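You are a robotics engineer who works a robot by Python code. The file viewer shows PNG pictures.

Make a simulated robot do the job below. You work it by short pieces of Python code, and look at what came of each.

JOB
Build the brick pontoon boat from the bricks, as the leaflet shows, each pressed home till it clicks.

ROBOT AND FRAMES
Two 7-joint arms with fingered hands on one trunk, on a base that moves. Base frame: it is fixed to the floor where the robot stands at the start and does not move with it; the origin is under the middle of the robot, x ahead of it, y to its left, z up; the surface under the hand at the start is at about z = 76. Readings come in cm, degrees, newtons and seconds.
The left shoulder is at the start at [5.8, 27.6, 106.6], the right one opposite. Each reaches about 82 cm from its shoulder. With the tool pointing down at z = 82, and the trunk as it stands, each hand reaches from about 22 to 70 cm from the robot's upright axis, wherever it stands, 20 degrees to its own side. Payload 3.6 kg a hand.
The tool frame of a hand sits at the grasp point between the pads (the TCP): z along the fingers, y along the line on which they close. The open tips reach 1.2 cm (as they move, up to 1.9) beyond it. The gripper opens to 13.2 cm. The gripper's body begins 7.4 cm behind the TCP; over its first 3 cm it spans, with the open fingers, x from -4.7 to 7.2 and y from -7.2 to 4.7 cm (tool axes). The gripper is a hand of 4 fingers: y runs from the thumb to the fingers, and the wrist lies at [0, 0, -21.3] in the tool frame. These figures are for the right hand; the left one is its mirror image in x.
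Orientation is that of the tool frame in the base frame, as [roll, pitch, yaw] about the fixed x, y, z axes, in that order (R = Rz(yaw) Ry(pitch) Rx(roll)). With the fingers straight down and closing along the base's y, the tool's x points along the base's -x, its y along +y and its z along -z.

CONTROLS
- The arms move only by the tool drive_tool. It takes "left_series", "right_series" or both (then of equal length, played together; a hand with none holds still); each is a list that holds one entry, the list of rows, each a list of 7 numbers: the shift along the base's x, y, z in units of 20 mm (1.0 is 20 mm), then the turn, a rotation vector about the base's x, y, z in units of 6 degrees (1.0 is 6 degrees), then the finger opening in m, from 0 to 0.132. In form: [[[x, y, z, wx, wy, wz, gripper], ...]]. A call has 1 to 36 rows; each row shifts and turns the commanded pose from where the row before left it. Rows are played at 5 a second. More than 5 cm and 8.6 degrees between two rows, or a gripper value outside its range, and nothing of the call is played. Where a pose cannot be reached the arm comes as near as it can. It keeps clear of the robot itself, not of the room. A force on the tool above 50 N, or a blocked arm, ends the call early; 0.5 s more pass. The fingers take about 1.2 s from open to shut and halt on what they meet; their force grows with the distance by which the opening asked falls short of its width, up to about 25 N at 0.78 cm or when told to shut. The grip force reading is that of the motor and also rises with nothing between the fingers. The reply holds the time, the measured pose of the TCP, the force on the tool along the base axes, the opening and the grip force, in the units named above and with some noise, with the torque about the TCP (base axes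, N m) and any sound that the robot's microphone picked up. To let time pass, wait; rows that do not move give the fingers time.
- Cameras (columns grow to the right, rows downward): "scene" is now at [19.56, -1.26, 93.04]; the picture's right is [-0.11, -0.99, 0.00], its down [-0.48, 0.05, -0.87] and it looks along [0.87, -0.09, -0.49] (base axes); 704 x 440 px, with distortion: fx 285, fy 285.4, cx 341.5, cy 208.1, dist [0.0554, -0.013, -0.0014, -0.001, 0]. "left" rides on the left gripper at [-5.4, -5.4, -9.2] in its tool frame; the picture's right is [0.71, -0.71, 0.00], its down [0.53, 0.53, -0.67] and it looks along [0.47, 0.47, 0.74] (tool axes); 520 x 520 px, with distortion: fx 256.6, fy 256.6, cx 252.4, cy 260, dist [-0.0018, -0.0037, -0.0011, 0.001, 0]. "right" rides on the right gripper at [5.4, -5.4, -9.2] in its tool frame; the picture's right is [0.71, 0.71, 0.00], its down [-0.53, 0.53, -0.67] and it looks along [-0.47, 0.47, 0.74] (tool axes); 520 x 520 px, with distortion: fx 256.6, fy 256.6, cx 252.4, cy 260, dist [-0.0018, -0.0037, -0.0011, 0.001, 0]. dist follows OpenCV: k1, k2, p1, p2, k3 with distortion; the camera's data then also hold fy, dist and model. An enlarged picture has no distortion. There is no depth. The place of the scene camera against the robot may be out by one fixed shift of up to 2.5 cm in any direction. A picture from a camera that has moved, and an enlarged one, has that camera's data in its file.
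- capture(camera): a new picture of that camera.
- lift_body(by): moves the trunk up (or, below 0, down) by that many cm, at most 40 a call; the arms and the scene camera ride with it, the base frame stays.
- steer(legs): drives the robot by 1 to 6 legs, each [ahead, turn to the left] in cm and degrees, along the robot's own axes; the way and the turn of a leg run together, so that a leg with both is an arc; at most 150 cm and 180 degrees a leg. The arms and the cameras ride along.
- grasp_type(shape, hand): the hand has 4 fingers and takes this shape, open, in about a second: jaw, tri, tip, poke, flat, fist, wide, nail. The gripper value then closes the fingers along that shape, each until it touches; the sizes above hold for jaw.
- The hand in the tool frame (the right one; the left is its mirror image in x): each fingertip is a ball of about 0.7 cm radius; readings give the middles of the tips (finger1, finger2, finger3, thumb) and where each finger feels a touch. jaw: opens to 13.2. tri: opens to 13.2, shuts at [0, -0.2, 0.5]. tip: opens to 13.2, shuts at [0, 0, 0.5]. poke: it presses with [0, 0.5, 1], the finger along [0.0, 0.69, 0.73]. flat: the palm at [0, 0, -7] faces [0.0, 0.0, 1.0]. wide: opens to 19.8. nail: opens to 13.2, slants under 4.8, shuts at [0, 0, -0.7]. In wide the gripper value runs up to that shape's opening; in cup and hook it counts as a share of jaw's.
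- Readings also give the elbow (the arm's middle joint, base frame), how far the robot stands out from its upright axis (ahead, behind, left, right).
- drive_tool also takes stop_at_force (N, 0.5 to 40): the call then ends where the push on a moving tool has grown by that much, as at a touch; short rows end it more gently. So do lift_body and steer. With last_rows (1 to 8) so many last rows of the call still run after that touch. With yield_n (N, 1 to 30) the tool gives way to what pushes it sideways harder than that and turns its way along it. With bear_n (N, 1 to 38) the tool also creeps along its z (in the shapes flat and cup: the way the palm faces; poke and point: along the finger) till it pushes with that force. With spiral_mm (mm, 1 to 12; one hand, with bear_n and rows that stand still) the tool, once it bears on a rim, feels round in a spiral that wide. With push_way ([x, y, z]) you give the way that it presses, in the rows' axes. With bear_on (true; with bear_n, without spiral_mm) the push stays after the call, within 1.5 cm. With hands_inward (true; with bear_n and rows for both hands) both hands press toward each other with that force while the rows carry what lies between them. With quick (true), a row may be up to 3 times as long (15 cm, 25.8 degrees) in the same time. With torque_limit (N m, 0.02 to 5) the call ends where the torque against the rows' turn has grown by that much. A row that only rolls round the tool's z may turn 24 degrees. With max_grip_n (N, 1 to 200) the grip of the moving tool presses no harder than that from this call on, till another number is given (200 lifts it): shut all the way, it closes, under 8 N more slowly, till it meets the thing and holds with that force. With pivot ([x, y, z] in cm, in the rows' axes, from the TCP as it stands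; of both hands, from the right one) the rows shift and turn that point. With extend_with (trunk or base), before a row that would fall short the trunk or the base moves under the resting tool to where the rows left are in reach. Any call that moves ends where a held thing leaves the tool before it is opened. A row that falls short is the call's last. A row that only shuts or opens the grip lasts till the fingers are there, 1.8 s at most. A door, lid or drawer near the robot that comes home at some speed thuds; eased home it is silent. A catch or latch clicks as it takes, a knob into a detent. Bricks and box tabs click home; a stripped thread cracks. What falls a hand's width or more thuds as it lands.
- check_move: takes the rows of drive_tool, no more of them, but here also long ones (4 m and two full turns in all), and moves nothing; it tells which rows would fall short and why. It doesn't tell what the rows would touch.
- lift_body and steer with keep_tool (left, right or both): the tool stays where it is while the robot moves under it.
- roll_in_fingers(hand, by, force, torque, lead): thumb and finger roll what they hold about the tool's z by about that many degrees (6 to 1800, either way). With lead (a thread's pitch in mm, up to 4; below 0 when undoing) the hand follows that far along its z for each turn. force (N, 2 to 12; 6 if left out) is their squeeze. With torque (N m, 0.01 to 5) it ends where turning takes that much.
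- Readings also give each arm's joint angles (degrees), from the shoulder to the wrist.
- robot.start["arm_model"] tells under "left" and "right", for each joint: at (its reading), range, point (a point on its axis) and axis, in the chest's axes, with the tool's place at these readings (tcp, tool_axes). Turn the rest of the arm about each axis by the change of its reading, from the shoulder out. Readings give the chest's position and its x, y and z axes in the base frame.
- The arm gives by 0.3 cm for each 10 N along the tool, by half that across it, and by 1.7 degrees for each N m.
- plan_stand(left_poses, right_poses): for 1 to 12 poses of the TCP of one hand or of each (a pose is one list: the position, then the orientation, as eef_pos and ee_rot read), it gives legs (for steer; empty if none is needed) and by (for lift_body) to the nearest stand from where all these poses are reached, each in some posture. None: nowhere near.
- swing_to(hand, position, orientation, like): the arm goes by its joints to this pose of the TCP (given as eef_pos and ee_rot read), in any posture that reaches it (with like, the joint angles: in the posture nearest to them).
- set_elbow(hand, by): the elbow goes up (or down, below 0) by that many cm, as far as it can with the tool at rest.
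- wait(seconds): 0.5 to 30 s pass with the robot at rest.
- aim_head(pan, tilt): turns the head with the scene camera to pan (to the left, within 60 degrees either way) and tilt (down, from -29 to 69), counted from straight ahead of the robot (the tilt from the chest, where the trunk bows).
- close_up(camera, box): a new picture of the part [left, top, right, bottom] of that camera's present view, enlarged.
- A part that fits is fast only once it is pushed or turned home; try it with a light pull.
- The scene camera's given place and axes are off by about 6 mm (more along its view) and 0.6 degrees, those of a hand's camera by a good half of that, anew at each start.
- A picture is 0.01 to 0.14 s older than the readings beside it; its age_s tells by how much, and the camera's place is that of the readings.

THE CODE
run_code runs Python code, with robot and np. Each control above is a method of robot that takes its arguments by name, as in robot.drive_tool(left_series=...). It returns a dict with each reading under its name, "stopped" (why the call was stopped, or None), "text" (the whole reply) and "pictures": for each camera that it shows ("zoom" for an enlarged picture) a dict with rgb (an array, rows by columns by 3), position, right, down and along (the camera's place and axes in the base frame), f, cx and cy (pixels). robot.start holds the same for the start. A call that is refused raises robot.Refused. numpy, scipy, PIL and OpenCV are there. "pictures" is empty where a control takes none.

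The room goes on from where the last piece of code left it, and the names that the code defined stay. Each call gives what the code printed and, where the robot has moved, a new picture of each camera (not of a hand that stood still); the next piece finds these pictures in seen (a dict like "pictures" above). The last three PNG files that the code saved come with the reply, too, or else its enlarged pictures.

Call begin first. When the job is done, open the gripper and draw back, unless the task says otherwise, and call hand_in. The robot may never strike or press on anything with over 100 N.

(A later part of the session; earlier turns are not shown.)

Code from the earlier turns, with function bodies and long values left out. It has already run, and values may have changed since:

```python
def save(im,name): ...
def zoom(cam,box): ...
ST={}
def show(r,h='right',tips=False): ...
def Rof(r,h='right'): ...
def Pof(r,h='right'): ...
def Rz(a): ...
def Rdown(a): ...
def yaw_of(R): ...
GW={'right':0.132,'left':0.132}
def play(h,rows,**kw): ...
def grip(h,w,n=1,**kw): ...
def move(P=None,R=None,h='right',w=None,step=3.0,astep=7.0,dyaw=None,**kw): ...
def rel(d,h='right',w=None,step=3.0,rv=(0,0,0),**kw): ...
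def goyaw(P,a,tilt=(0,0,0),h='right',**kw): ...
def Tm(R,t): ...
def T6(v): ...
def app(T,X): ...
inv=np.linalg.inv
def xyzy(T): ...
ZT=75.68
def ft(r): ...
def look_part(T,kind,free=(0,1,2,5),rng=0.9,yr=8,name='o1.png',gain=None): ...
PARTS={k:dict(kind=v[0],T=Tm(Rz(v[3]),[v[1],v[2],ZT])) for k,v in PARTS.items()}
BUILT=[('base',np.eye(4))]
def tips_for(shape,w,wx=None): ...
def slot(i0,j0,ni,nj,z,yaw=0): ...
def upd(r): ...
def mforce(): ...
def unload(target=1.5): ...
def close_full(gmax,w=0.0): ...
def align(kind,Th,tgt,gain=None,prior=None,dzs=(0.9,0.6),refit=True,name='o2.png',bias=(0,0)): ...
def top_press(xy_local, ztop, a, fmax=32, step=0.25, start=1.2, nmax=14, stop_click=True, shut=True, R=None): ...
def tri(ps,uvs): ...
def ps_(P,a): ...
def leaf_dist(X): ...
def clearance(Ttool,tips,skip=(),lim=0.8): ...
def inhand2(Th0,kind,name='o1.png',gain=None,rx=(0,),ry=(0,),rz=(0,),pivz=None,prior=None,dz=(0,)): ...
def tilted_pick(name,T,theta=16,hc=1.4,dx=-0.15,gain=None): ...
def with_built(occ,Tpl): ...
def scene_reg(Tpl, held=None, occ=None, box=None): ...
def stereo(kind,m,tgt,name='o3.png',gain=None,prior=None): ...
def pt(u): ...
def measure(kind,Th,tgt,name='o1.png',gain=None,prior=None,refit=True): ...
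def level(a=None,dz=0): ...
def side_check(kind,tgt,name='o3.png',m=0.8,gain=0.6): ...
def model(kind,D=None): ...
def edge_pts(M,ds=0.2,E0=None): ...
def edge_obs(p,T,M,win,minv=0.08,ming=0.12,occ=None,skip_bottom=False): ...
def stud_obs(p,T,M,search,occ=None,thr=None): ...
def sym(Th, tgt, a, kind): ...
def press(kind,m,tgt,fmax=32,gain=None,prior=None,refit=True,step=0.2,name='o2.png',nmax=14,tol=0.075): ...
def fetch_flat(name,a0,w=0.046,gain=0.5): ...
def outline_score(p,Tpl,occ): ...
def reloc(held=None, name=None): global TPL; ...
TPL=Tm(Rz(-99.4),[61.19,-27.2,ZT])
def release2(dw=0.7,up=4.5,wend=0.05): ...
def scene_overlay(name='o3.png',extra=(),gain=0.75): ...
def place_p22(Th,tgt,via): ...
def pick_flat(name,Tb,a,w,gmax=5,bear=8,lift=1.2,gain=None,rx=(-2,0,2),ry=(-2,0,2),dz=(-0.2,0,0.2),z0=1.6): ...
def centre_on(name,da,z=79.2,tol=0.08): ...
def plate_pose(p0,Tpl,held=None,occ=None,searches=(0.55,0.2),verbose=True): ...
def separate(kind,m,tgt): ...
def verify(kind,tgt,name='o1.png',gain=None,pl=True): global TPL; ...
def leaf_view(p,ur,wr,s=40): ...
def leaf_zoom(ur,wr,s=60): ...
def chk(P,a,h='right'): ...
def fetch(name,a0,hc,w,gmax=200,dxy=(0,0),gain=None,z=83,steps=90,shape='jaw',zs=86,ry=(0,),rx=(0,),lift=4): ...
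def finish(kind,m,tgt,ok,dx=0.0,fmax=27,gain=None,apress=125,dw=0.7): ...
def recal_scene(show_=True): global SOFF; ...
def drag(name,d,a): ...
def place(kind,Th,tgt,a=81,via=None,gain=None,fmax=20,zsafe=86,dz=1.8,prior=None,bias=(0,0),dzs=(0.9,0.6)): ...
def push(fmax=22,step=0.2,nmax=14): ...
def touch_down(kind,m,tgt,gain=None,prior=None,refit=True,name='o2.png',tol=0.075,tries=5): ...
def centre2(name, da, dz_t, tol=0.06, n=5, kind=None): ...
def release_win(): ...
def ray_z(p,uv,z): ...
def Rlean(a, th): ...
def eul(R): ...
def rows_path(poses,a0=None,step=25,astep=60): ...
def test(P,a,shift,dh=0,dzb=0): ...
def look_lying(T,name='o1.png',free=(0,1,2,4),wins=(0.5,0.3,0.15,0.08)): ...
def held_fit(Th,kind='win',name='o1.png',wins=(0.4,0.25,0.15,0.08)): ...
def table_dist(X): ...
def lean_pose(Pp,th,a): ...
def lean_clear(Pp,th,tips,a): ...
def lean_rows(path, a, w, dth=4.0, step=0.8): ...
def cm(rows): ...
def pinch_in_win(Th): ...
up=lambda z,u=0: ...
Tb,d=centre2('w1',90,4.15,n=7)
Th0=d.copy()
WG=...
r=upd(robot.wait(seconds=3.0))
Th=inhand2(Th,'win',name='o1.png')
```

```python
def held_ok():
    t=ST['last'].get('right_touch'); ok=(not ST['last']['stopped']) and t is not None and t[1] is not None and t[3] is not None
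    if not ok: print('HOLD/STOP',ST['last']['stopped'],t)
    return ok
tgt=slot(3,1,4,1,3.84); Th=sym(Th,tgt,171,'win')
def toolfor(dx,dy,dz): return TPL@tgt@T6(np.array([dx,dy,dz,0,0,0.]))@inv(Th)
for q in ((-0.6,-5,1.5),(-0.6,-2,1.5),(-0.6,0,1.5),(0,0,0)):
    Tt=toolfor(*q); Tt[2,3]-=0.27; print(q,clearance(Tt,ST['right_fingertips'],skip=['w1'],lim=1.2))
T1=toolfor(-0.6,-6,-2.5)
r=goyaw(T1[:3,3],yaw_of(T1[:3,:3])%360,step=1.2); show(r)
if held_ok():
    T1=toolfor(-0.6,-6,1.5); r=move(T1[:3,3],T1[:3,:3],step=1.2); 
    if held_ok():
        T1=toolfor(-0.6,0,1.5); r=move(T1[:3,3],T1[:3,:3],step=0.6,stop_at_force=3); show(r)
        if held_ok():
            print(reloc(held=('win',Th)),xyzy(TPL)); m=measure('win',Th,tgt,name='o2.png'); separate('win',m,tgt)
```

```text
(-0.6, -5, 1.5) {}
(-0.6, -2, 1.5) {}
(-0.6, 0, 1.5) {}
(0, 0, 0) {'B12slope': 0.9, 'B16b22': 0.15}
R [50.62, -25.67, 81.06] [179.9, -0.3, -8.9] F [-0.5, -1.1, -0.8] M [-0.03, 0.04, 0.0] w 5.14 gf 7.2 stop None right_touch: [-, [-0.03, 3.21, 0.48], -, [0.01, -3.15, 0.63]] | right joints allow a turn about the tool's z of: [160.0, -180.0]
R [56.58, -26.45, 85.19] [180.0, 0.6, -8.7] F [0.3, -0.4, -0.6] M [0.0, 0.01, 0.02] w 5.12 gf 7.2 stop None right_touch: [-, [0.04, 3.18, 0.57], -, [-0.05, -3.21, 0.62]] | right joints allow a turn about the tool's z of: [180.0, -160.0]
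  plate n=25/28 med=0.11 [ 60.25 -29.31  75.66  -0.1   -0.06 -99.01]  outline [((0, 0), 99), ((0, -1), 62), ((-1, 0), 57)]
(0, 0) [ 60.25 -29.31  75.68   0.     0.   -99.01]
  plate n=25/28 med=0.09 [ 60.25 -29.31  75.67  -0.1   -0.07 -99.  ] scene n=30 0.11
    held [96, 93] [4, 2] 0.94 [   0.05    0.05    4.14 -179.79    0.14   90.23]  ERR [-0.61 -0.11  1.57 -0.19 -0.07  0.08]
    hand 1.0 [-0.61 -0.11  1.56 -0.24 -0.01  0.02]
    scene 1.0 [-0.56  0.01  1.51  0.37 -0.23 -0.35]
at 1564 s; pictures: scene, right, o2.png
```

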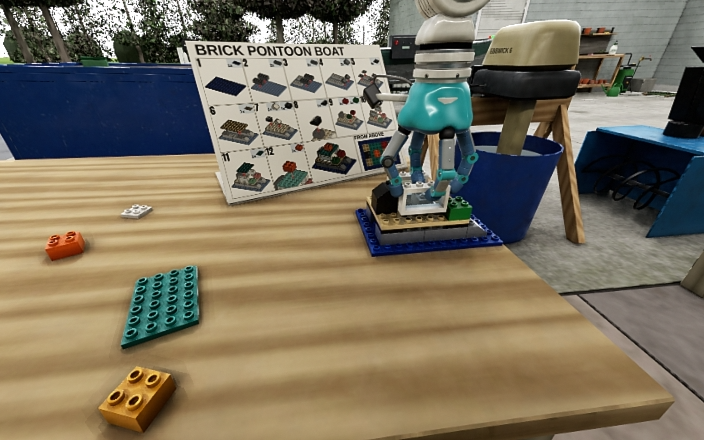

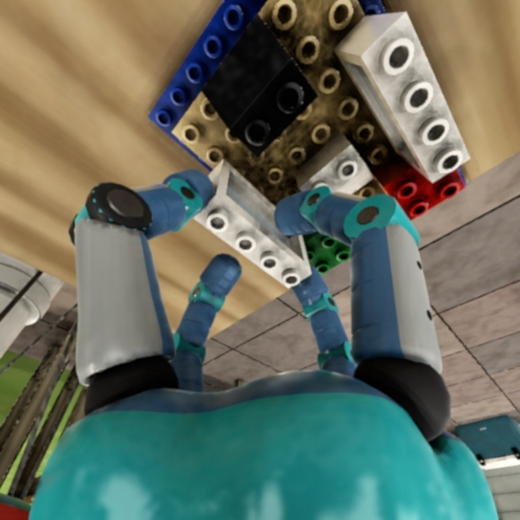

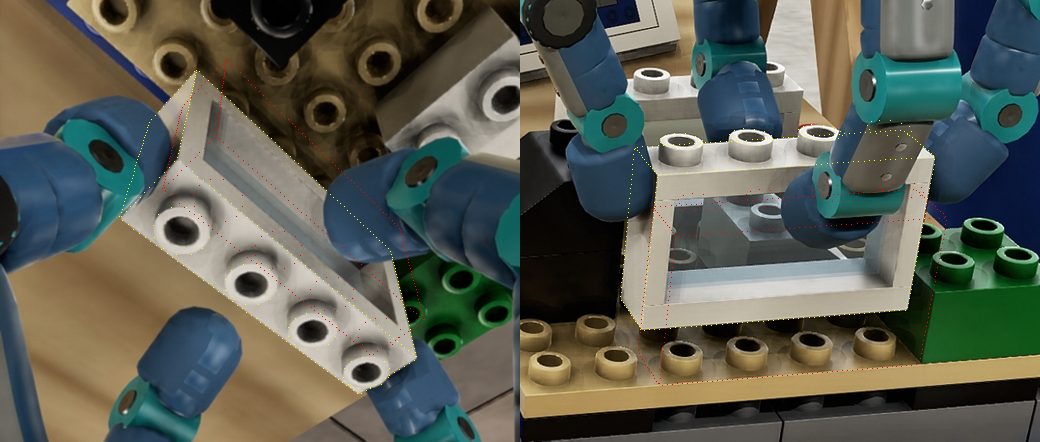

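```python
m,ok=align('win',m['Th'],tgt,bias=(-0.2,0),dzs=(0.9,0.6)); print(ok); 
if held_ok() and np.hypot(*m['err'][:2])<0.15:
    m,ok=touch_down('win',m,tgt); print(ok); separate('win',m,tgt); ft(ST['last'])
```

```text
plate n=27/29 med=0.10 [ 60.25 -29.31  75.67  -0.13  -0.05 -99.01] scene n=30 0.12
    held [95, 93] [4, 2] 0.95 [   0.05    0.05    4.14 -179.77    0.14   90.23]  ERR [-0.6  -0.11  1.57 -0.14 -0.09  0.08]
  plate n=19/21 med=0.10 [ 60.24 -29.38  75.6   -0.09  -0.05 -98.99] scene n=27 0.08
    held [102, 95] [4, 2] 0.93 [   0.05    0.05    4.13 -179.78    0.12   90.22]  ERR [-0.21 -0.02  0.86 -0.19 -0.08  0.08]
  plate n=18/20 med=0.09 [ 60.33 -29.45  75.6   -0.14  -0.05 -98.98] scene n=26 0.08
    held [101, 100] [4, 2] 0.94 [   0.05    0.05    4.13 -179.83    0.11   90.23]  ERR [-0.01  0.06  0.55  0.22 -0.16 -0.45]
True
  plate n=18/19 med=0.13 [ 60.18 -29.25  75.68  -0.14  -0.02 -99.04] scene n=25 0.09
    held [105, 93] [4, 2] 0.93 [ -0.02   0.03   4.07 179.12   0.04  89.99]  ERR [ 0.    0.01  0.34 -0.85 -0.02 -0.05]
    F [-0.3, 0.0, 2.6] True
True
    hand 0.98 [ 0.    0.    0.33 -0.88  0.03 -0.09]
    scene 0.99 [ 0.06  0.12  0.28 -0.37 -0.19 -0.4 ]
[[1.9, -0.03, 0.04], [-0.02, 3.55, 0.53], [-2.03, 0.0, 0.11], [-0.03, -3.56, 0.53]] 5.19 10.0 [None, [-0.07, 3.21, 0.49], None, [-0.04, -3.24, 0.45]]
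at 1569 s; pictures: scene, right, o2.png
```

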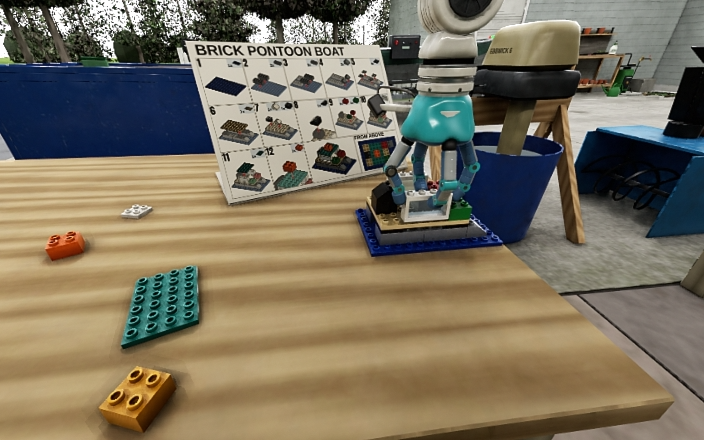

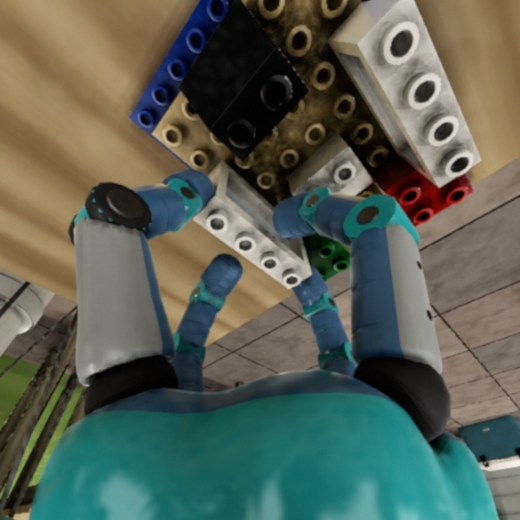

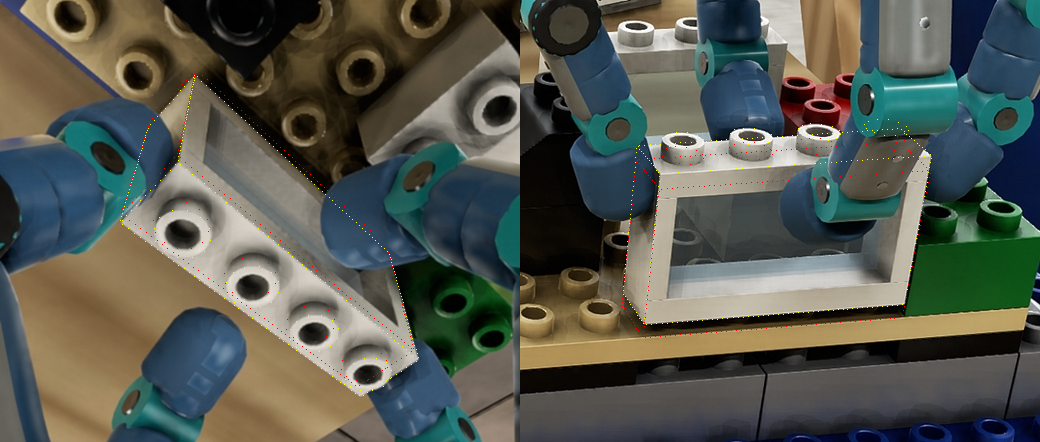

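```python
r=grip('right',0.0,n=8,max_grip_n=18); ft(r); print(r.get('right_mean force'))
m=measure('win',m['Th'],tgt,name='o1.png')
if np.hypot(*m['err'][:2])<0.12:
    ok=push(fmax=15); ft(ST['last'])
    m=measure('win',m['Th'],tgt,name='o2.png'); print(ok)
```

```text
[[1.31, 0.09, -0.06], [-0.02, 3.55, 0.53], [-1.15, -0.04, -0.25], [-0.03, -3.43, 0.51]] 4.99 17.9 [[0.77, -0.06, -0.08], [-0.04, 3.2, 0.52], [-0.71, 0.05, -0.12], [-0.04, -3.12, 0.58]]
[-0.02, 1.02, 1.99]
  plate n=19/22 med=0.13 [ 60.18 -29.3   75.67  -0.13  -0.07 -99.04] scene n=24 0.08
    held [74, 91] [4, 2] 0.94 [ -0.02   0.06   4.04 179.21  -0.06  89.98]  ERR [ 0.    0.    0.34 -0.75  0.02 -0.04]
  ** SOUND 1574.7 heard: click
  press [(4.2, 83.83), (8.4, 83.65), (8.1, 83.6), (10.7, 83.48)] [-0.46 -1.12 10.66] 
[[1.31, 0.09, -0.06], [-0.02, 3.55, 0.53], [-1.15, -0.04, -0.25], [-0.03, -3.43, 0.51]] 5.01 17.5 [[0.82, 0.05, -0.11], [0.03, 3.26, 0.52], [-0.77, 0.08, -0.21], [0.01, -3.09, 0.45]]
  plate n=17/21 med=0.16 [ 60.29 -29.33  75.68  -0.02  -0.02 -99.09] scene n=23 0.08
    held [50, 82] [4, 2] 0.93 [   0.06    0.09    3.94 -179.64    0.21   89.94]  ERR [ 0.01  0.06  0.02  0.68 -0.19  0.05]
True
at 1575 s; pictures: scene, right, o1.png, o2.png
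```

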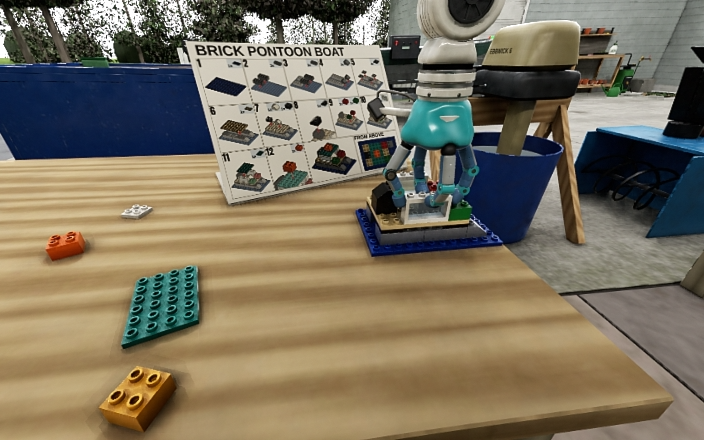

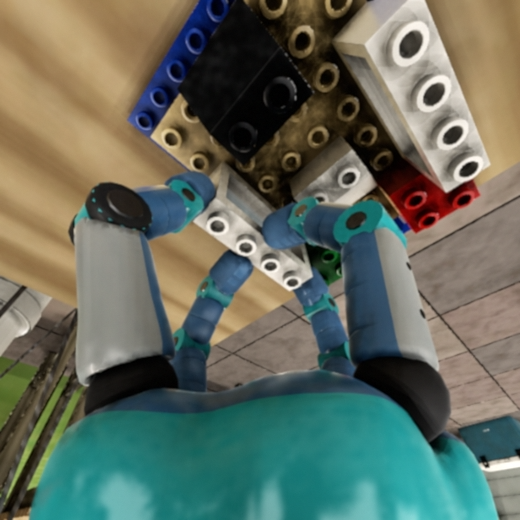

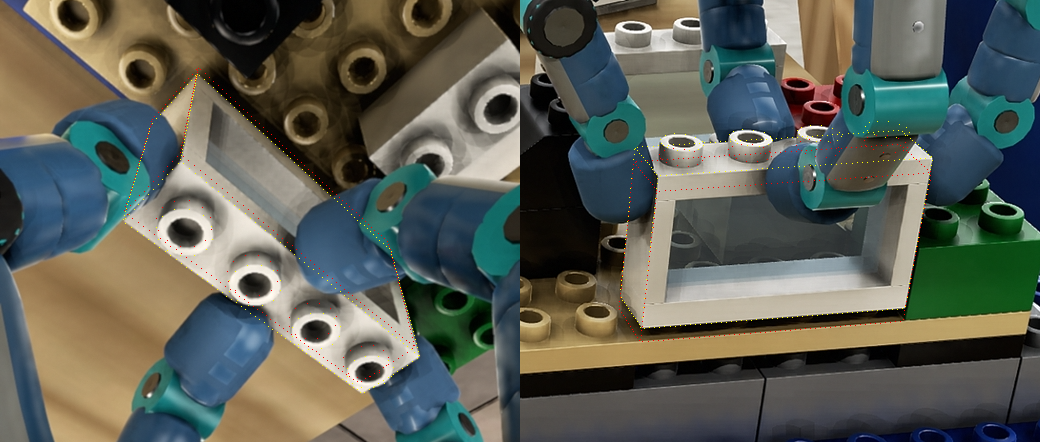

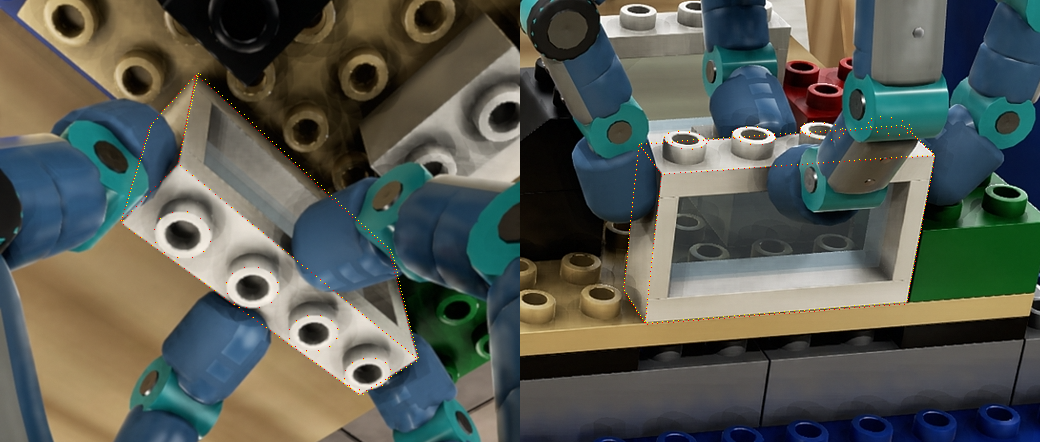

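```python
BUILT.append(('win',tgt))
F=unload(0.5)
dv=-TPL[:3,0]*2.0; P0=Pof(ST)
r=rel(dv,step=0.2,stop_at_force=6); show(r); print(mforce())
TPL=TPL.copy(); TPL[:2,3]+=(Pof(ST)-P0)[:2]
F=mforce(); r=rel([F[0]/70,F[1]/70,0.03]); print(mforce())
r=play('right',[[0,0,0,0,0,0,x] for x in (0.052,0.058,0.064,0.07,0.074)]+[[0,0,0,0,0,0,0.074]]*4); ft(r); print(r.get('right_mean force'))
r=rel([0,0,1.5],step=0.3,stop_at_force=4); show(r)
if not r['stopped']:
    r=rel([0,0,4],step=1.2); r=goyaw(app(TPL,[-1.6,-3.0,14.5]),125,w=0.09); print(reloc()); e=verify('win',tgt,name='o3.png'); print(xyzy(TPL))
```

```text
unloaded [ 0.06 -0.31  0.87]
R [56.97, -25.11, 83.59] [179.9, 0.0, -9.1] F [0.3, -0.5, -1.9] M [0.06, -0.01, 0.01] w 4.97 gf 18.0 stop None right_touch: [[0.8, -0.05, -0.07], [0.01, 3.27, 0.52], [-0.78, -0.04, -0.1], [0.02, -3.17, 0.55]] | right joints allow a turn about the tool's z of: [170.0, -160.0]
[ 0.24 -0.22 -0.57]
[ 0.03  0.12 -0.65]
[[4.33, 0.0, 0.53], [-0.02, 4.41, 0.53], [-4.32, 0.01, 0.58], [0.04, -4.33, 0.46]] 7.33 0.1 None
[0.09, -0.11, -0.15]
R [56.99, -24.85, 85.14] [179.9, 0.0, -9.1] F [0.7, -0.1, -0.3] M [0.02, 0.03, 0.04] w 7.33 gf 0.2 stop None right joints allow a turn about the tool's z of: [170.0, -160.0]
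  plate n=47/48 med=0.14 [ 60.66 -27.42  75.7    0.13  -0.04 -99.42]  outline [((0, 0), 123), ((0, -1), 96), ((1, -1), 57)]
(0, 0)
  plate n=46/48 med=0.14 [ 60.66 -27.42  75.71   0.13  -0.03 -99.46]
    verify 36 [4, 4] 0.96 [ 0.01  0.07 -0.    1.06 -0.13 -0.03] corner gaps [-0.02  0.   -0.01  0.02]
[ 60.66 -27.42  75.68   0.     0.   -99.46]
at 1596 s; pictures: scene, right, o3.png
```

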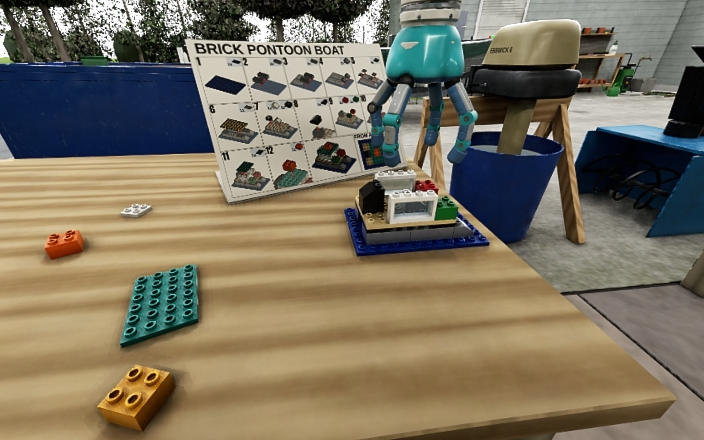

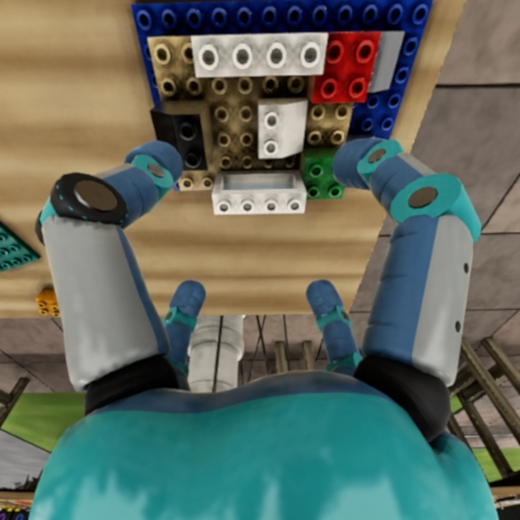

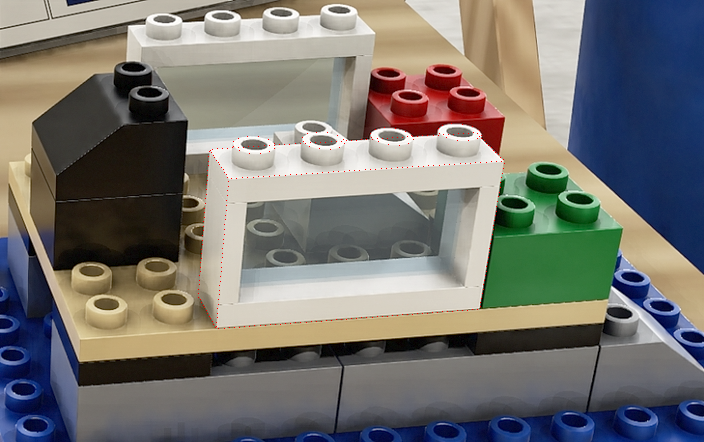

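```python
CIRC=False; THR=0.45
Tb=PARTS['teal']['T']; print(chk(np.r_[Tb[:2,3],77.2],98.4))
r=goyaw([55,-5,89],98.4); r=goyaw(np.r_[Tb[:2,3],86],98.4); r=upd(robot.grasp_type(shape='tip',hand='right')); GW['right']=0.132
r=goyaw(np.r_[Tb[:2,3],82],98.4,w=0.108); show(r); print(ST['right_fingertips'])
Tb,p=look_part(Tb,'teal',name='o1.png',gain=0.7); PARTS['teal']['T']=Tb
print(clearance(Tm(Rdown(xyzy(Tb)[5]),np.r_[Tb[:2,3],ZT+1.2]),ST['right_fingertips'],skip=['teal'],lim=2.5))
tgt=slot(3,1,4,6,7.68)
for sh_ in ('tip','tiph'):
    print(clearance(Tm(Rdown(81),app(TPL@tgt,[0,0,1.15])),tips_for(sh_,9.55),lim=2))
```

```text
[54.594  6.017 77.2  ] 98.4 every row is in reach
True
R [54.56, 6.02, 82.13] [179.8, -0.2, -81.2] F [0.1, 0.5, -0.1] M [0.03, 0.01, 0.0] w 11.22 gf 0.0 stop None right joints allow a turn about the tool's z of: [110.0, -260.0]
[[9.49, -0.01, -0.78], [-0.05, 6.26, 0.52], [-9.29, 0.02, -0.66], [0.09, -6.26, 0.52]]
teal {'ne': [134], 'ns': [24], 'med': 0.032, 'inl': 0.87}
[54.57  6.03 75.67  0.    0.   98.23]
{'ye': 1.93, 'table': -0.15}
{'B17win': 0.21, 'B18win': 0.21}
{'B13b22': 1.98, 'B14slope': 1.51, 'B17win': 0.21, 'B18win': 0.21}
at 1601 s; pictures: scene, right, o1.png
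```

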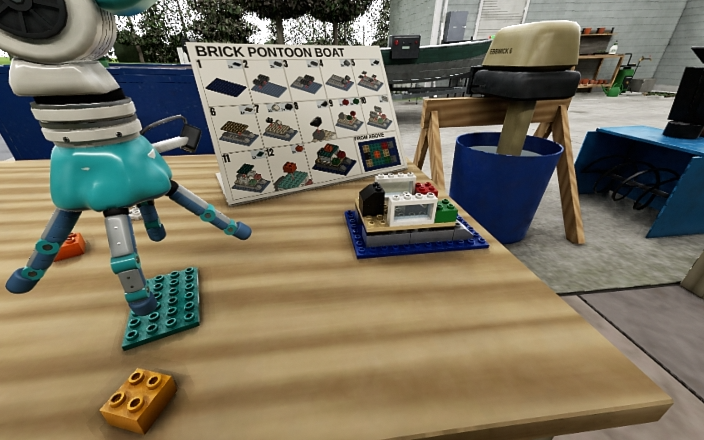

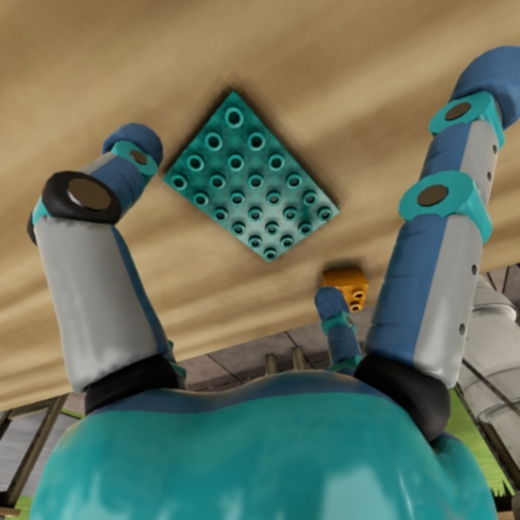

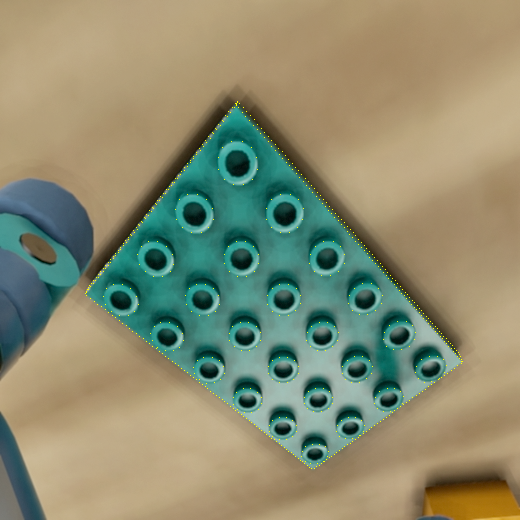

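```python
Tb,d=centre2('teal',0,2.6,tol=0.07,n=4)
r=grip('right',0.105,n=3)
r=rel([0,0,-1.6],step=0.1,stop_at_force=2.5); show(r); ft(r)
if r['stopped']:
    r=play('right',[[0,0,0,0,0,0,0.0]]*8,max_grip_n=12,bear_n=5); print(r['right_eef_pos'],r.get('right_mean force')); ft(r)
    for k in range(3):
        if r['right_finger_force']>9: break
        r=play('right',[[0,0,0,0,0,0,0.0]]*5); ft(r)
    Th0=inv(Tm(Rof(ST),Pof(ST)))@Tb; Th0[2,3]=1.45
    r=rel([0,0,1.0],step=0.25); r=upd(robot.wait(seconds=1.5)); ft(r)
    if r['right_grip_width']>5:
        Th=inhand2(Th0,'teal',gain=0.7,ry=(-2,0,2),dz=(-0.2,0,0.2))
        z=zoom('scene',[100,255,220,360]); save(z['rgb'],'o2.png')
```

```text
teal {'ne': [142], 'ns': [24], 'med': 0.034, 'inl': 0.87}
[54.58  6.04 75.64  0.    0.   98.23]
  in tool [  -0.09    0.11    6.31  179.8     0.2  -179.43] e [-0.14  0.05 -3.71] -0.57
teal {'ne': [124], 'ns': [24], 'med': 0.035, 'inl': 0.89}
[54.55  6.09 75.56  0.    0.   98.31]
  in tool [   0.05    0.03    2.91  179.7     0.2  -179.91] e [-0.04 -0.06 -0.31] -0.09
teal {'ne': [122], 'ns': [24], 'med': 0.037, 'inl': 0.89}
[54.43  5.97 75.75  0.    0.   98.32]
  in tool [   0.05    0.05    2.61  179.7     0.2  -179.92] e [-0.06 -0.06 -0.01] -0.08
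teal {'ne': [128], 'ns': [24], 'med': 0.044, 'inl': 0.88}
[54.56  6.01 75.74  0.    0.   98.34]
  in tool [  0.02  -0.1    2.63 179.8    0.2  179.56] e [ 0.09 -0.02 -0.03] 0.44
R [54.55, 6.19, 77.19] [179.6, -0.4, -81.7] F [0.5, -0.3, 0.4] M [0.03, -0.02, 0.02] w 10.53 gf 0.0 stop stopped in row 13 (right hand): the force on the tool changed by as much as was asked; the commanded pose now lies on the row's line, as far along as the tool got right_touch: [-, -, -, [-0.17, -6.3, 1.2]] | right joints allow a turn about the tool's z of: [80.0, -260.0] | stopped in row 13 (right hand): the force on the tool changed by as much as was asked; the commanded pose now lies on the row's line, as far along as the tool got
[[9.59, -0.02, -0.9], [0.01, 5.94, 0.51], [-9.21, 0.02, -0.63], [-0.01, -5.89, 0.48]] 10.53 0.0 [None, None, None, [-0.17, -6.3, 1.2]]
[54.53, 6.07, 77.38] [-0.09, -0.11, 5.95]
[[9.01, 0.02, -0.35], [-0.02, 4.89, 0.54], [-8.94, -0.01, -0.28], [0.02, -5.31, 0.51]] 8.6 5.4 [None, [-0.02, 4.62, 0.8], None, [-0.02, -4.86, 0.84]]
[[9.01, 0.02, -0.35], [-0.02, 4.89, 0.54], [-8.99, -0.04, -0.36], [0.02, -5.31, 0.51]] 8.6 5.2 [None, [0.06, 4.62, 0.89], None, [0.01, -4.93, 0.82]]
[[9.01, 0.02, -0.35], [-0.02, 4.89, 0.54], [-8.99, -0.04, -0.36], [0.02, -5.31, 0.51]] 8.6 4.6 [None, [-0.02, 4.64, 0.77], None, [0.02, -4.86, 0.83]]
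[[9.01, 0.02, -0.35], [-0.02, 4.89, 0.54], [-8.99, -0.04, -0.36], [0.02, -5.31, 0.51]] 8.6 4.8 [None, [0.06, 4.55, 0.86], None, [0.01, -4.93, 0.77]]
[[7.57, 0.04, 0.37], [-0.04, 3.81, 0.48], [-7.53, -0.08, 0.37], [0.05, -4.27, 0.54]] 6.64 12.5 [None, [0.01, 3.78, 1.33], None, [-0.05, -4.68, 1.22]]
in hand 177.0 [19] 0.88 [   0.     -0.42    2.49  179.45    0.26 -179.49] change [ 0.05 -0.37 -1.04 -0.15  0.05 -0.45]
at 1620 s; pictures: scene, right, o1.png, o2.png
```

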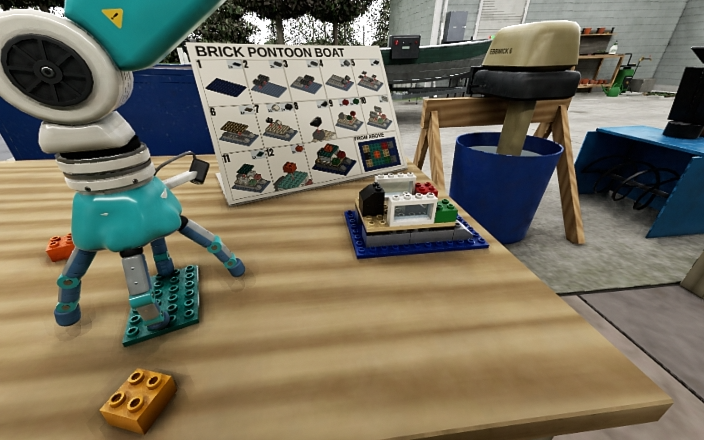

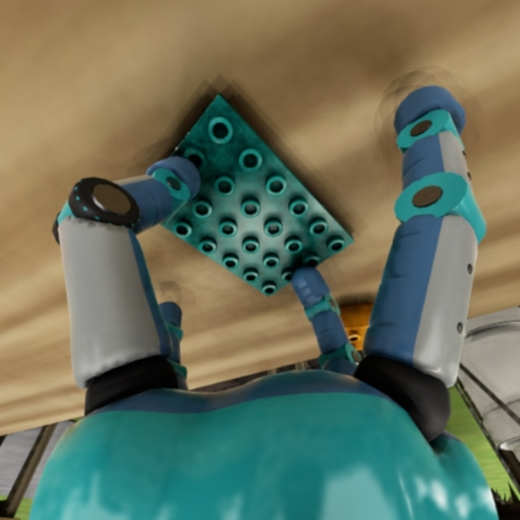

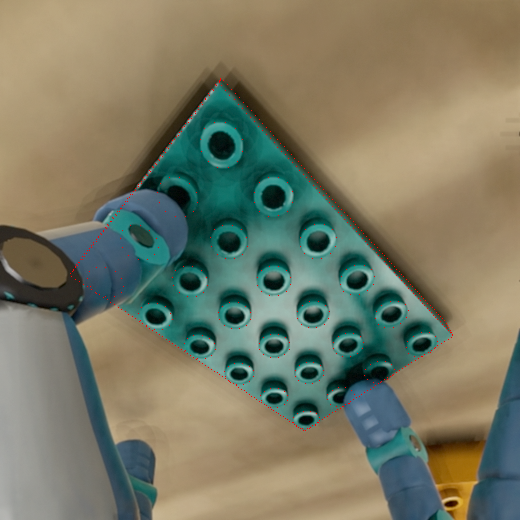

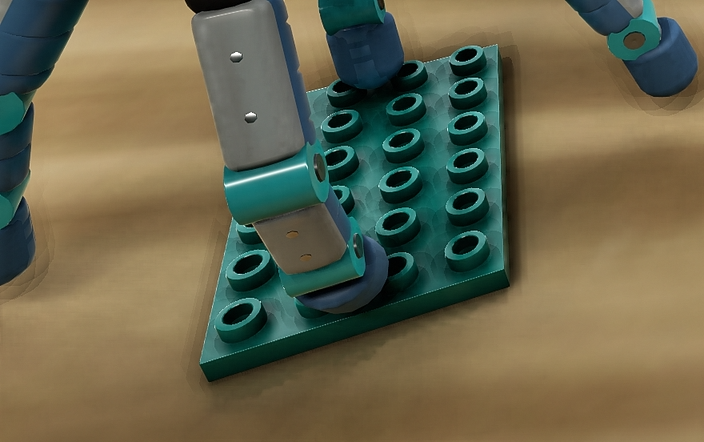

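```python
r=rel([0,0,1.5],step=0.5,w=0.075); r=grip('right',0.106,n=4); r=rel([0,0,1.0]); ft(r)
Tb,p=look_part(PARTS['teal']['T'],'teal',name=None); PARTS['teal']['T']=Tb
Tb,d=centre2('teal',0,2.7,tol=0.08,n=4)
r=level(xyzy(Tb)[5],0); r=grip('right',0.104,n=3); ft(r)
r=rel([0,0,-1.7],step=0.1,stop_at_force=2.5); show(r); ft(r)
if r['stopped']:
    for bn in (7,14):
        r=play('right',[[0,0,0,0,0,0,0.104]]*8,bear_n=bn); print(bn,r['right_eef_pos'],r.get('right_mean force')); ft(r)
save(zoom('scene',[100,255,220,360])['rgb'],'o2.png')
```

```text
[[9.5, -0.02, -0.75], [-0.02, 6.02, 0.59], [-9.76, -0.01, -1.03], [0.0, -5.93, 0.44]] 10.61 0.0 None
teal {'ne': [129], 'ns': [24], 'med': 0.029, 'inl': 0.89}
[54.78  6.07 75.67  0.    0.   97.9 ]
teal {'ne': [129], 'ns': [24], 'med': 0.031, 'inl': 0.89}
[54.78  6.07 75.67  0.    0.   97.92]
  in tool [  -0.04   -0.26    5.    179.7     0.4  -179.52] e [ 0.23  0.04 -2.3 ] -0.48
teal {'ne': [127], 'ns': [24], 'med': 0.043, 'inl': 0.88}
[54.73  6.05 75.75  0.    0.   97.98]
  in tool [   0.06   -0.04    2.87  179.7     0.   -179.98] e [ 0.03 -0.06 -0.17] -0.02
teal {'ne': [127], 'ns': [24], 'med': 0.041, 'inl': 0.89}
[54.71  5.97 75.69  0.    0.   97.98]
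  in tool [   0.01   -0.01    2.77  179.7     0.   -179.98] e [-0.01 -0.01 -0.07] -0.02
[[9.5, -0.02, -0.75], [0.01, 5.89, 0.55], [-9.76, -0.01, -1.03], [0.0, -5.93, 0.44]] 10.61 0.0 None
R [54.78, 6.1, 77.11] [179.9, -0.3, -82.1] F [0.1, -0.7, 0.9] M [-0.02, 0.02, -0.01] w 10.47 gf 0.2 stop stopped in row 14 (right hand): the force on the tool changed by as much as was asked; the commanded pose now lies on the row's line, as far along as the tool got right_touch: [-, [-0.29, 6.23, 1.21], -, -] | right joints allow a turn about the tool's z of: [80.0, -260.0] | stopped in row 14 (right hand): the force on the tool changed by as much as was asked; the commanded pose now lies on the row's line, as far along as the tool got
[[9.5, -0.02, -0.75], [-0.09, 5.97, 0.49], [-9.76, -0.01, -1.03], [0.0, -5.81, 0.47]] 10.47 0.2 [None, [-0.29, 6.23, 1.21], None, None]
7 [54.66, 6.01, 77.13] [0.05, -0.61, 6.34]
[[9.5, 0.0, -0.92], [-0.09, 5.97, 0.49], [-9.76, -0.01, -1.03], [0.0, -5.81, 0.47]] 10.38 0.0 [None, [0.05, 6.23, 1.16], None, [-0.03, -6.2, 1.16]]
14 [54.71, 6.02, 77.14] [-0.75, -2.16, 13.44]
[[9.59, -0.02, -0.89], [-0.09, 5.97, 0.49], [-9.76, -0.01, -1.03], [0.02, -5.91, 0.56]] 10.45 0.0 [None, [0.04, 6.18, 1.18], None, [0.02, -6.24, 1.19]]
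at 1636 s; pictures: scene, right, o2.png
```

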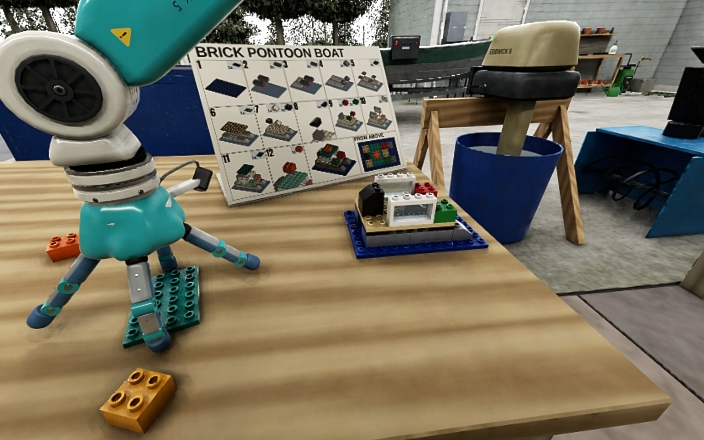

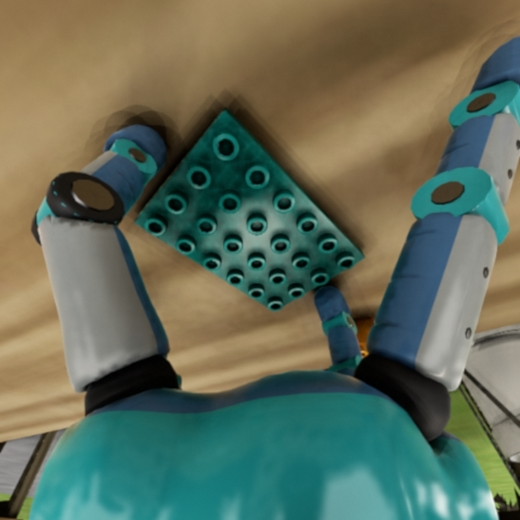

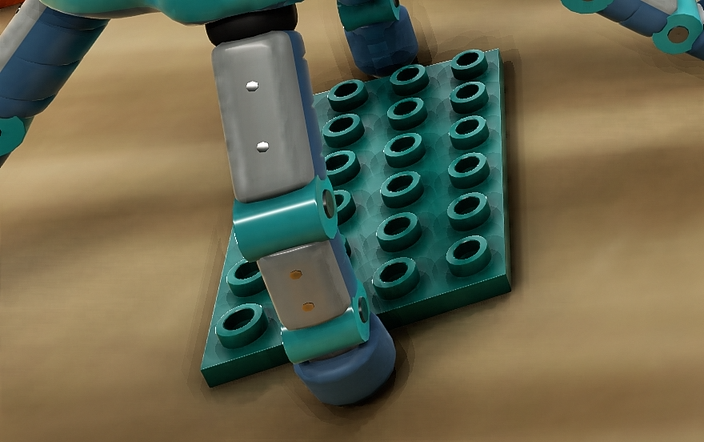

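```python
r=play('right',[[0,0,0,0,0,0,0.0]]*8,max_grip_n=12,bear_n=14); print(r['right_eef_pos'],r.get('right_mean force')); ft(r)
r=play('right',[[0,0,0,0,0,0,0.0]]*5); print(r['right_eef_pos'],r.get('right_mean force')); ft(r)
for k in range(5):
    r=play('right',[[0,0,0.1,0,0,0,0.0]]+[[0,0,0,0,0,0,0.0]]*3); print(r['right_eef_pos'][2],r.get('right_mean force')); ft(r)
    if r['right_grip_width']<8.2: break
save(zoom('scene',[100,255,220,360])['rgb'],'o2.png')
```

```text
[54.67, 6.18, 77.13] [-0.79, -1.78, 14.04]
[[8.46, 0.05, -0.07], [-0.02, 5.1, 0.53], [-8.39, 0.03, 0.04], [0.04, -5.16, 0.46]] 8.82 11.8 [None, [0.04, 5.01, 0.91], None, [0.02, -4.92, 0.75]]
[54.69, 6.18, 77.16] [-1.03, 0.38, 14.09]
[[7.64, -0.11, 0.38], [-0.02, 5.1, 0.53], [-7.63, -0.06, 0.36], [0.04, -5.16, 0.46]] 9.57 12.1 [None, [-0.06, 4.94, 0.75], None, [-0.04, -5.18, 0.87]]
77.17 [-0.95, 0.25, 9.92]
[[7.64, -0.11, 0.38], [-0.02, 5.1, 0.53], [-7.63, -0.06, 0.36], [0.04, -5.16, 0.46]] 9.56 12.2 [None, [-0.11, 4.78, 0.64], None, [0.0, -5.0, 0.71]]
77.18 [-0.64, 0.93, 8.02]
[[7.64, -0.11, 0.38], [-0.02, 5.1, 0.53], [-7.63, -0.06, 0.36], [0.04, -5.16, 0.46]] 9.56 11.7 [None, [-0.04, 4.82, 0.74], None, [-0.03, -4.9, 0.7]]
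77.75 [-1.27, 0.09, 9.61]
[[8.38, 0.0, -0.01], [0.03, 4.66, 0.49], [-8.31, 0.07, 0.03], [-0.01, -4.6, 0.52]] 8.44 9.3 [None, [0.01, 4.54, 1.11], None, [0.01, -4.66, 0.99]]
77.62 [-1.67, 0.89, 6.18]
[[7.64, 0.01, 0.35], [-0.01, 4.5, 0.51], [-7.57, -0.08, 0.42], [-0.03, -4.6, 0.54]] 8.82 12.2 [None, [0.0, 4.6, 1.23], None, [0.16, -4.89, 1.06]]
77.63 [-1.42, -0.07, 3.76]
[[7.64, 0.01, 0.35], [-0.01, 4.5, 0.51], [-7.57, -0.08, 0.42], [-0.05, -4.68, 0.54]] 8.84 12.0 [None, [0.02, 4.61, 1.21], None, [0.23, -4.79, 1.09]]
at 1644 s; pictures: scene, right, o2.png
```

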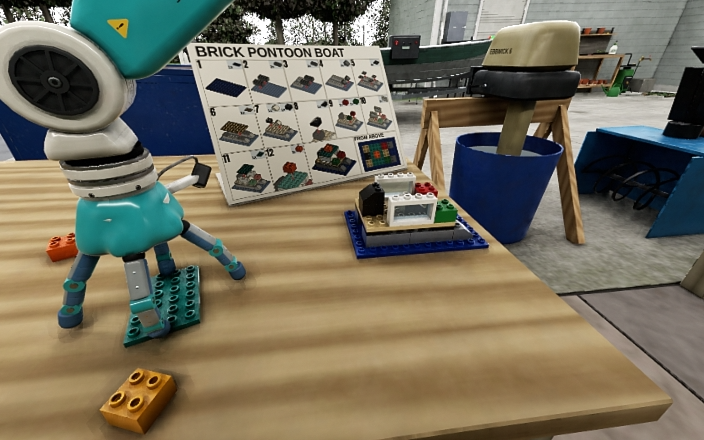

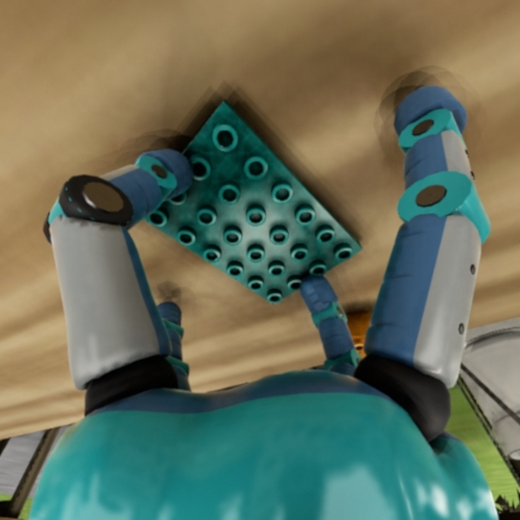

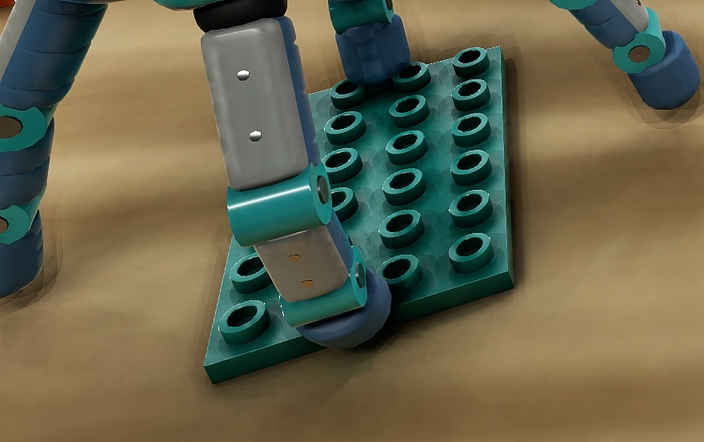

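```python
r=rel([0,0,0.6],step=0.3,w=0.092); r=rel([0,0,1.0],step=0.5,w=0.104); r=rel([0,0,5],step=1.5); show(r)
r=upd(robot.grasp_type(shape='jaw',hand='right')); GW['right']=0.132
Tb,p=look_part(PARTS['teal']['T'],'teal',name='o1.png',gain=0.7); PARTS['teal']['T']=Tb
def vtest(seq,shift,dh=0,dzb=0):
    b=np.array(ST['robot x, y, heading']); B0=Tm(Rz(b[2]),[b[0],b[1],0]); B1=B0@Tm(Rz(dh),[shift[0],shift[1],dzb]); M=B0@inv(B1)
    seq=[(app(M,np.array(p,float)),M[:3,:3]@Rdown(a)) for p,a in seq]
    return robot.check_move(right_series=[rows_path(seq)])['text'].split('right fingertips')[0].strip()[:170]
for aa,ab in ((36,81),(216,261)):
    seq=[([54.7,6,78],aa+62 if aa<100 else 188),([50,-8,78],aa+40),([43,-21,78],aa+15),([35,-33,78],aa),([35,-33,84],aa),([45,-27,80],ab),([48,-26,87],ab),([60.9,-25.8,87],ab),([60.9,-25.8,84.5],ab)]
    for s in (0,-5,-10,-15,-20): print(aa,s,vtest(seq,(s,0)))
```

```text
R [54.77, 5.94, 84.1] [-179.8, -0.2, -82.2] F [0.3, -0.6, 0.6] M [0.04, 0.01, 0.02] w 10.17 gf 0.1 stop None right joints allow a turn about the tool's z of: [110.0, -260.0]
teal {'ne': [154], 'ns': [24], 'med': 0.041, 'inl': 0.85}
[55.07  6.05 75.66  0.    0.   97.8 ]
36 0 right hand would fall short: row 4, 5, 6, 7 (row 4: joint 4, 7 at its end (1 is at the shoulder); short by 13.9 cm and 14.0 degrees; another posture of the arm reaches th
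36 -5 right hand would fall short: row 4, 5, 6 (row 4: joint 4, 7 at its end (1 is at the shoulder); short by 7.2 cm and 8.0 degrees; another posture of the arm reaches the las
36 -10 right hand would fall short: row 5, 6 (row 5: joint 3, 4, 7 at its end (1 is at the shoulder); short by 6.1 cm and 0.0 degrees; another posture of the arm reaches the las
36 -15 right hand would fall short: row 1 (row 1: the arm is stretched; short by 0.7 cm and 0.0 degrees; another posture of the arm reaches the last pose; with extend_with the r
36 -20 right hand would fall short: row 1, 2 (row 1: the arm is stretched; short by 5.6 cm and 0.0 degrees; another posture of the arm reaches the last pose; with extend_with th
216 0 right hand would fall short: row 4, 5, 6, 7 (row 4: joint 4 at its end (1 is at the shoulder); short by 14.2 cm and 15.0 degrees; another posture of the arm reaches the l
216 -5 right hand would fall short: row 4, 5, 6 (row 4: joint 3, 4 at its end (1 is at the shoulder); short by 7.1 cm and 8.0 degrees; another posture of the arm reaches the las
216 -10 right hand would fall short: row 4, 5, 6 (row 4: joint 3, 4 at its end (1 is at the shoulder); short by 0.5 cm and 1.0 degrees; another posture of the arm reaches the las
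216 -15 right hand would fall short: row 1 (row 1: the arm is stretched; short by 0.8 cm and 4.0 degrees; another posture of the arm reaches the last pose; with extend_with the r
216 -20 right hand would fall short: row 1, 2 (row 1: the arm is stretched; short by 5.5 cm and 23.0 degrees; another posture of the arm reaches the last pose; with extend_with t
at 1649 s; pictures: scene, right, o1.png
```

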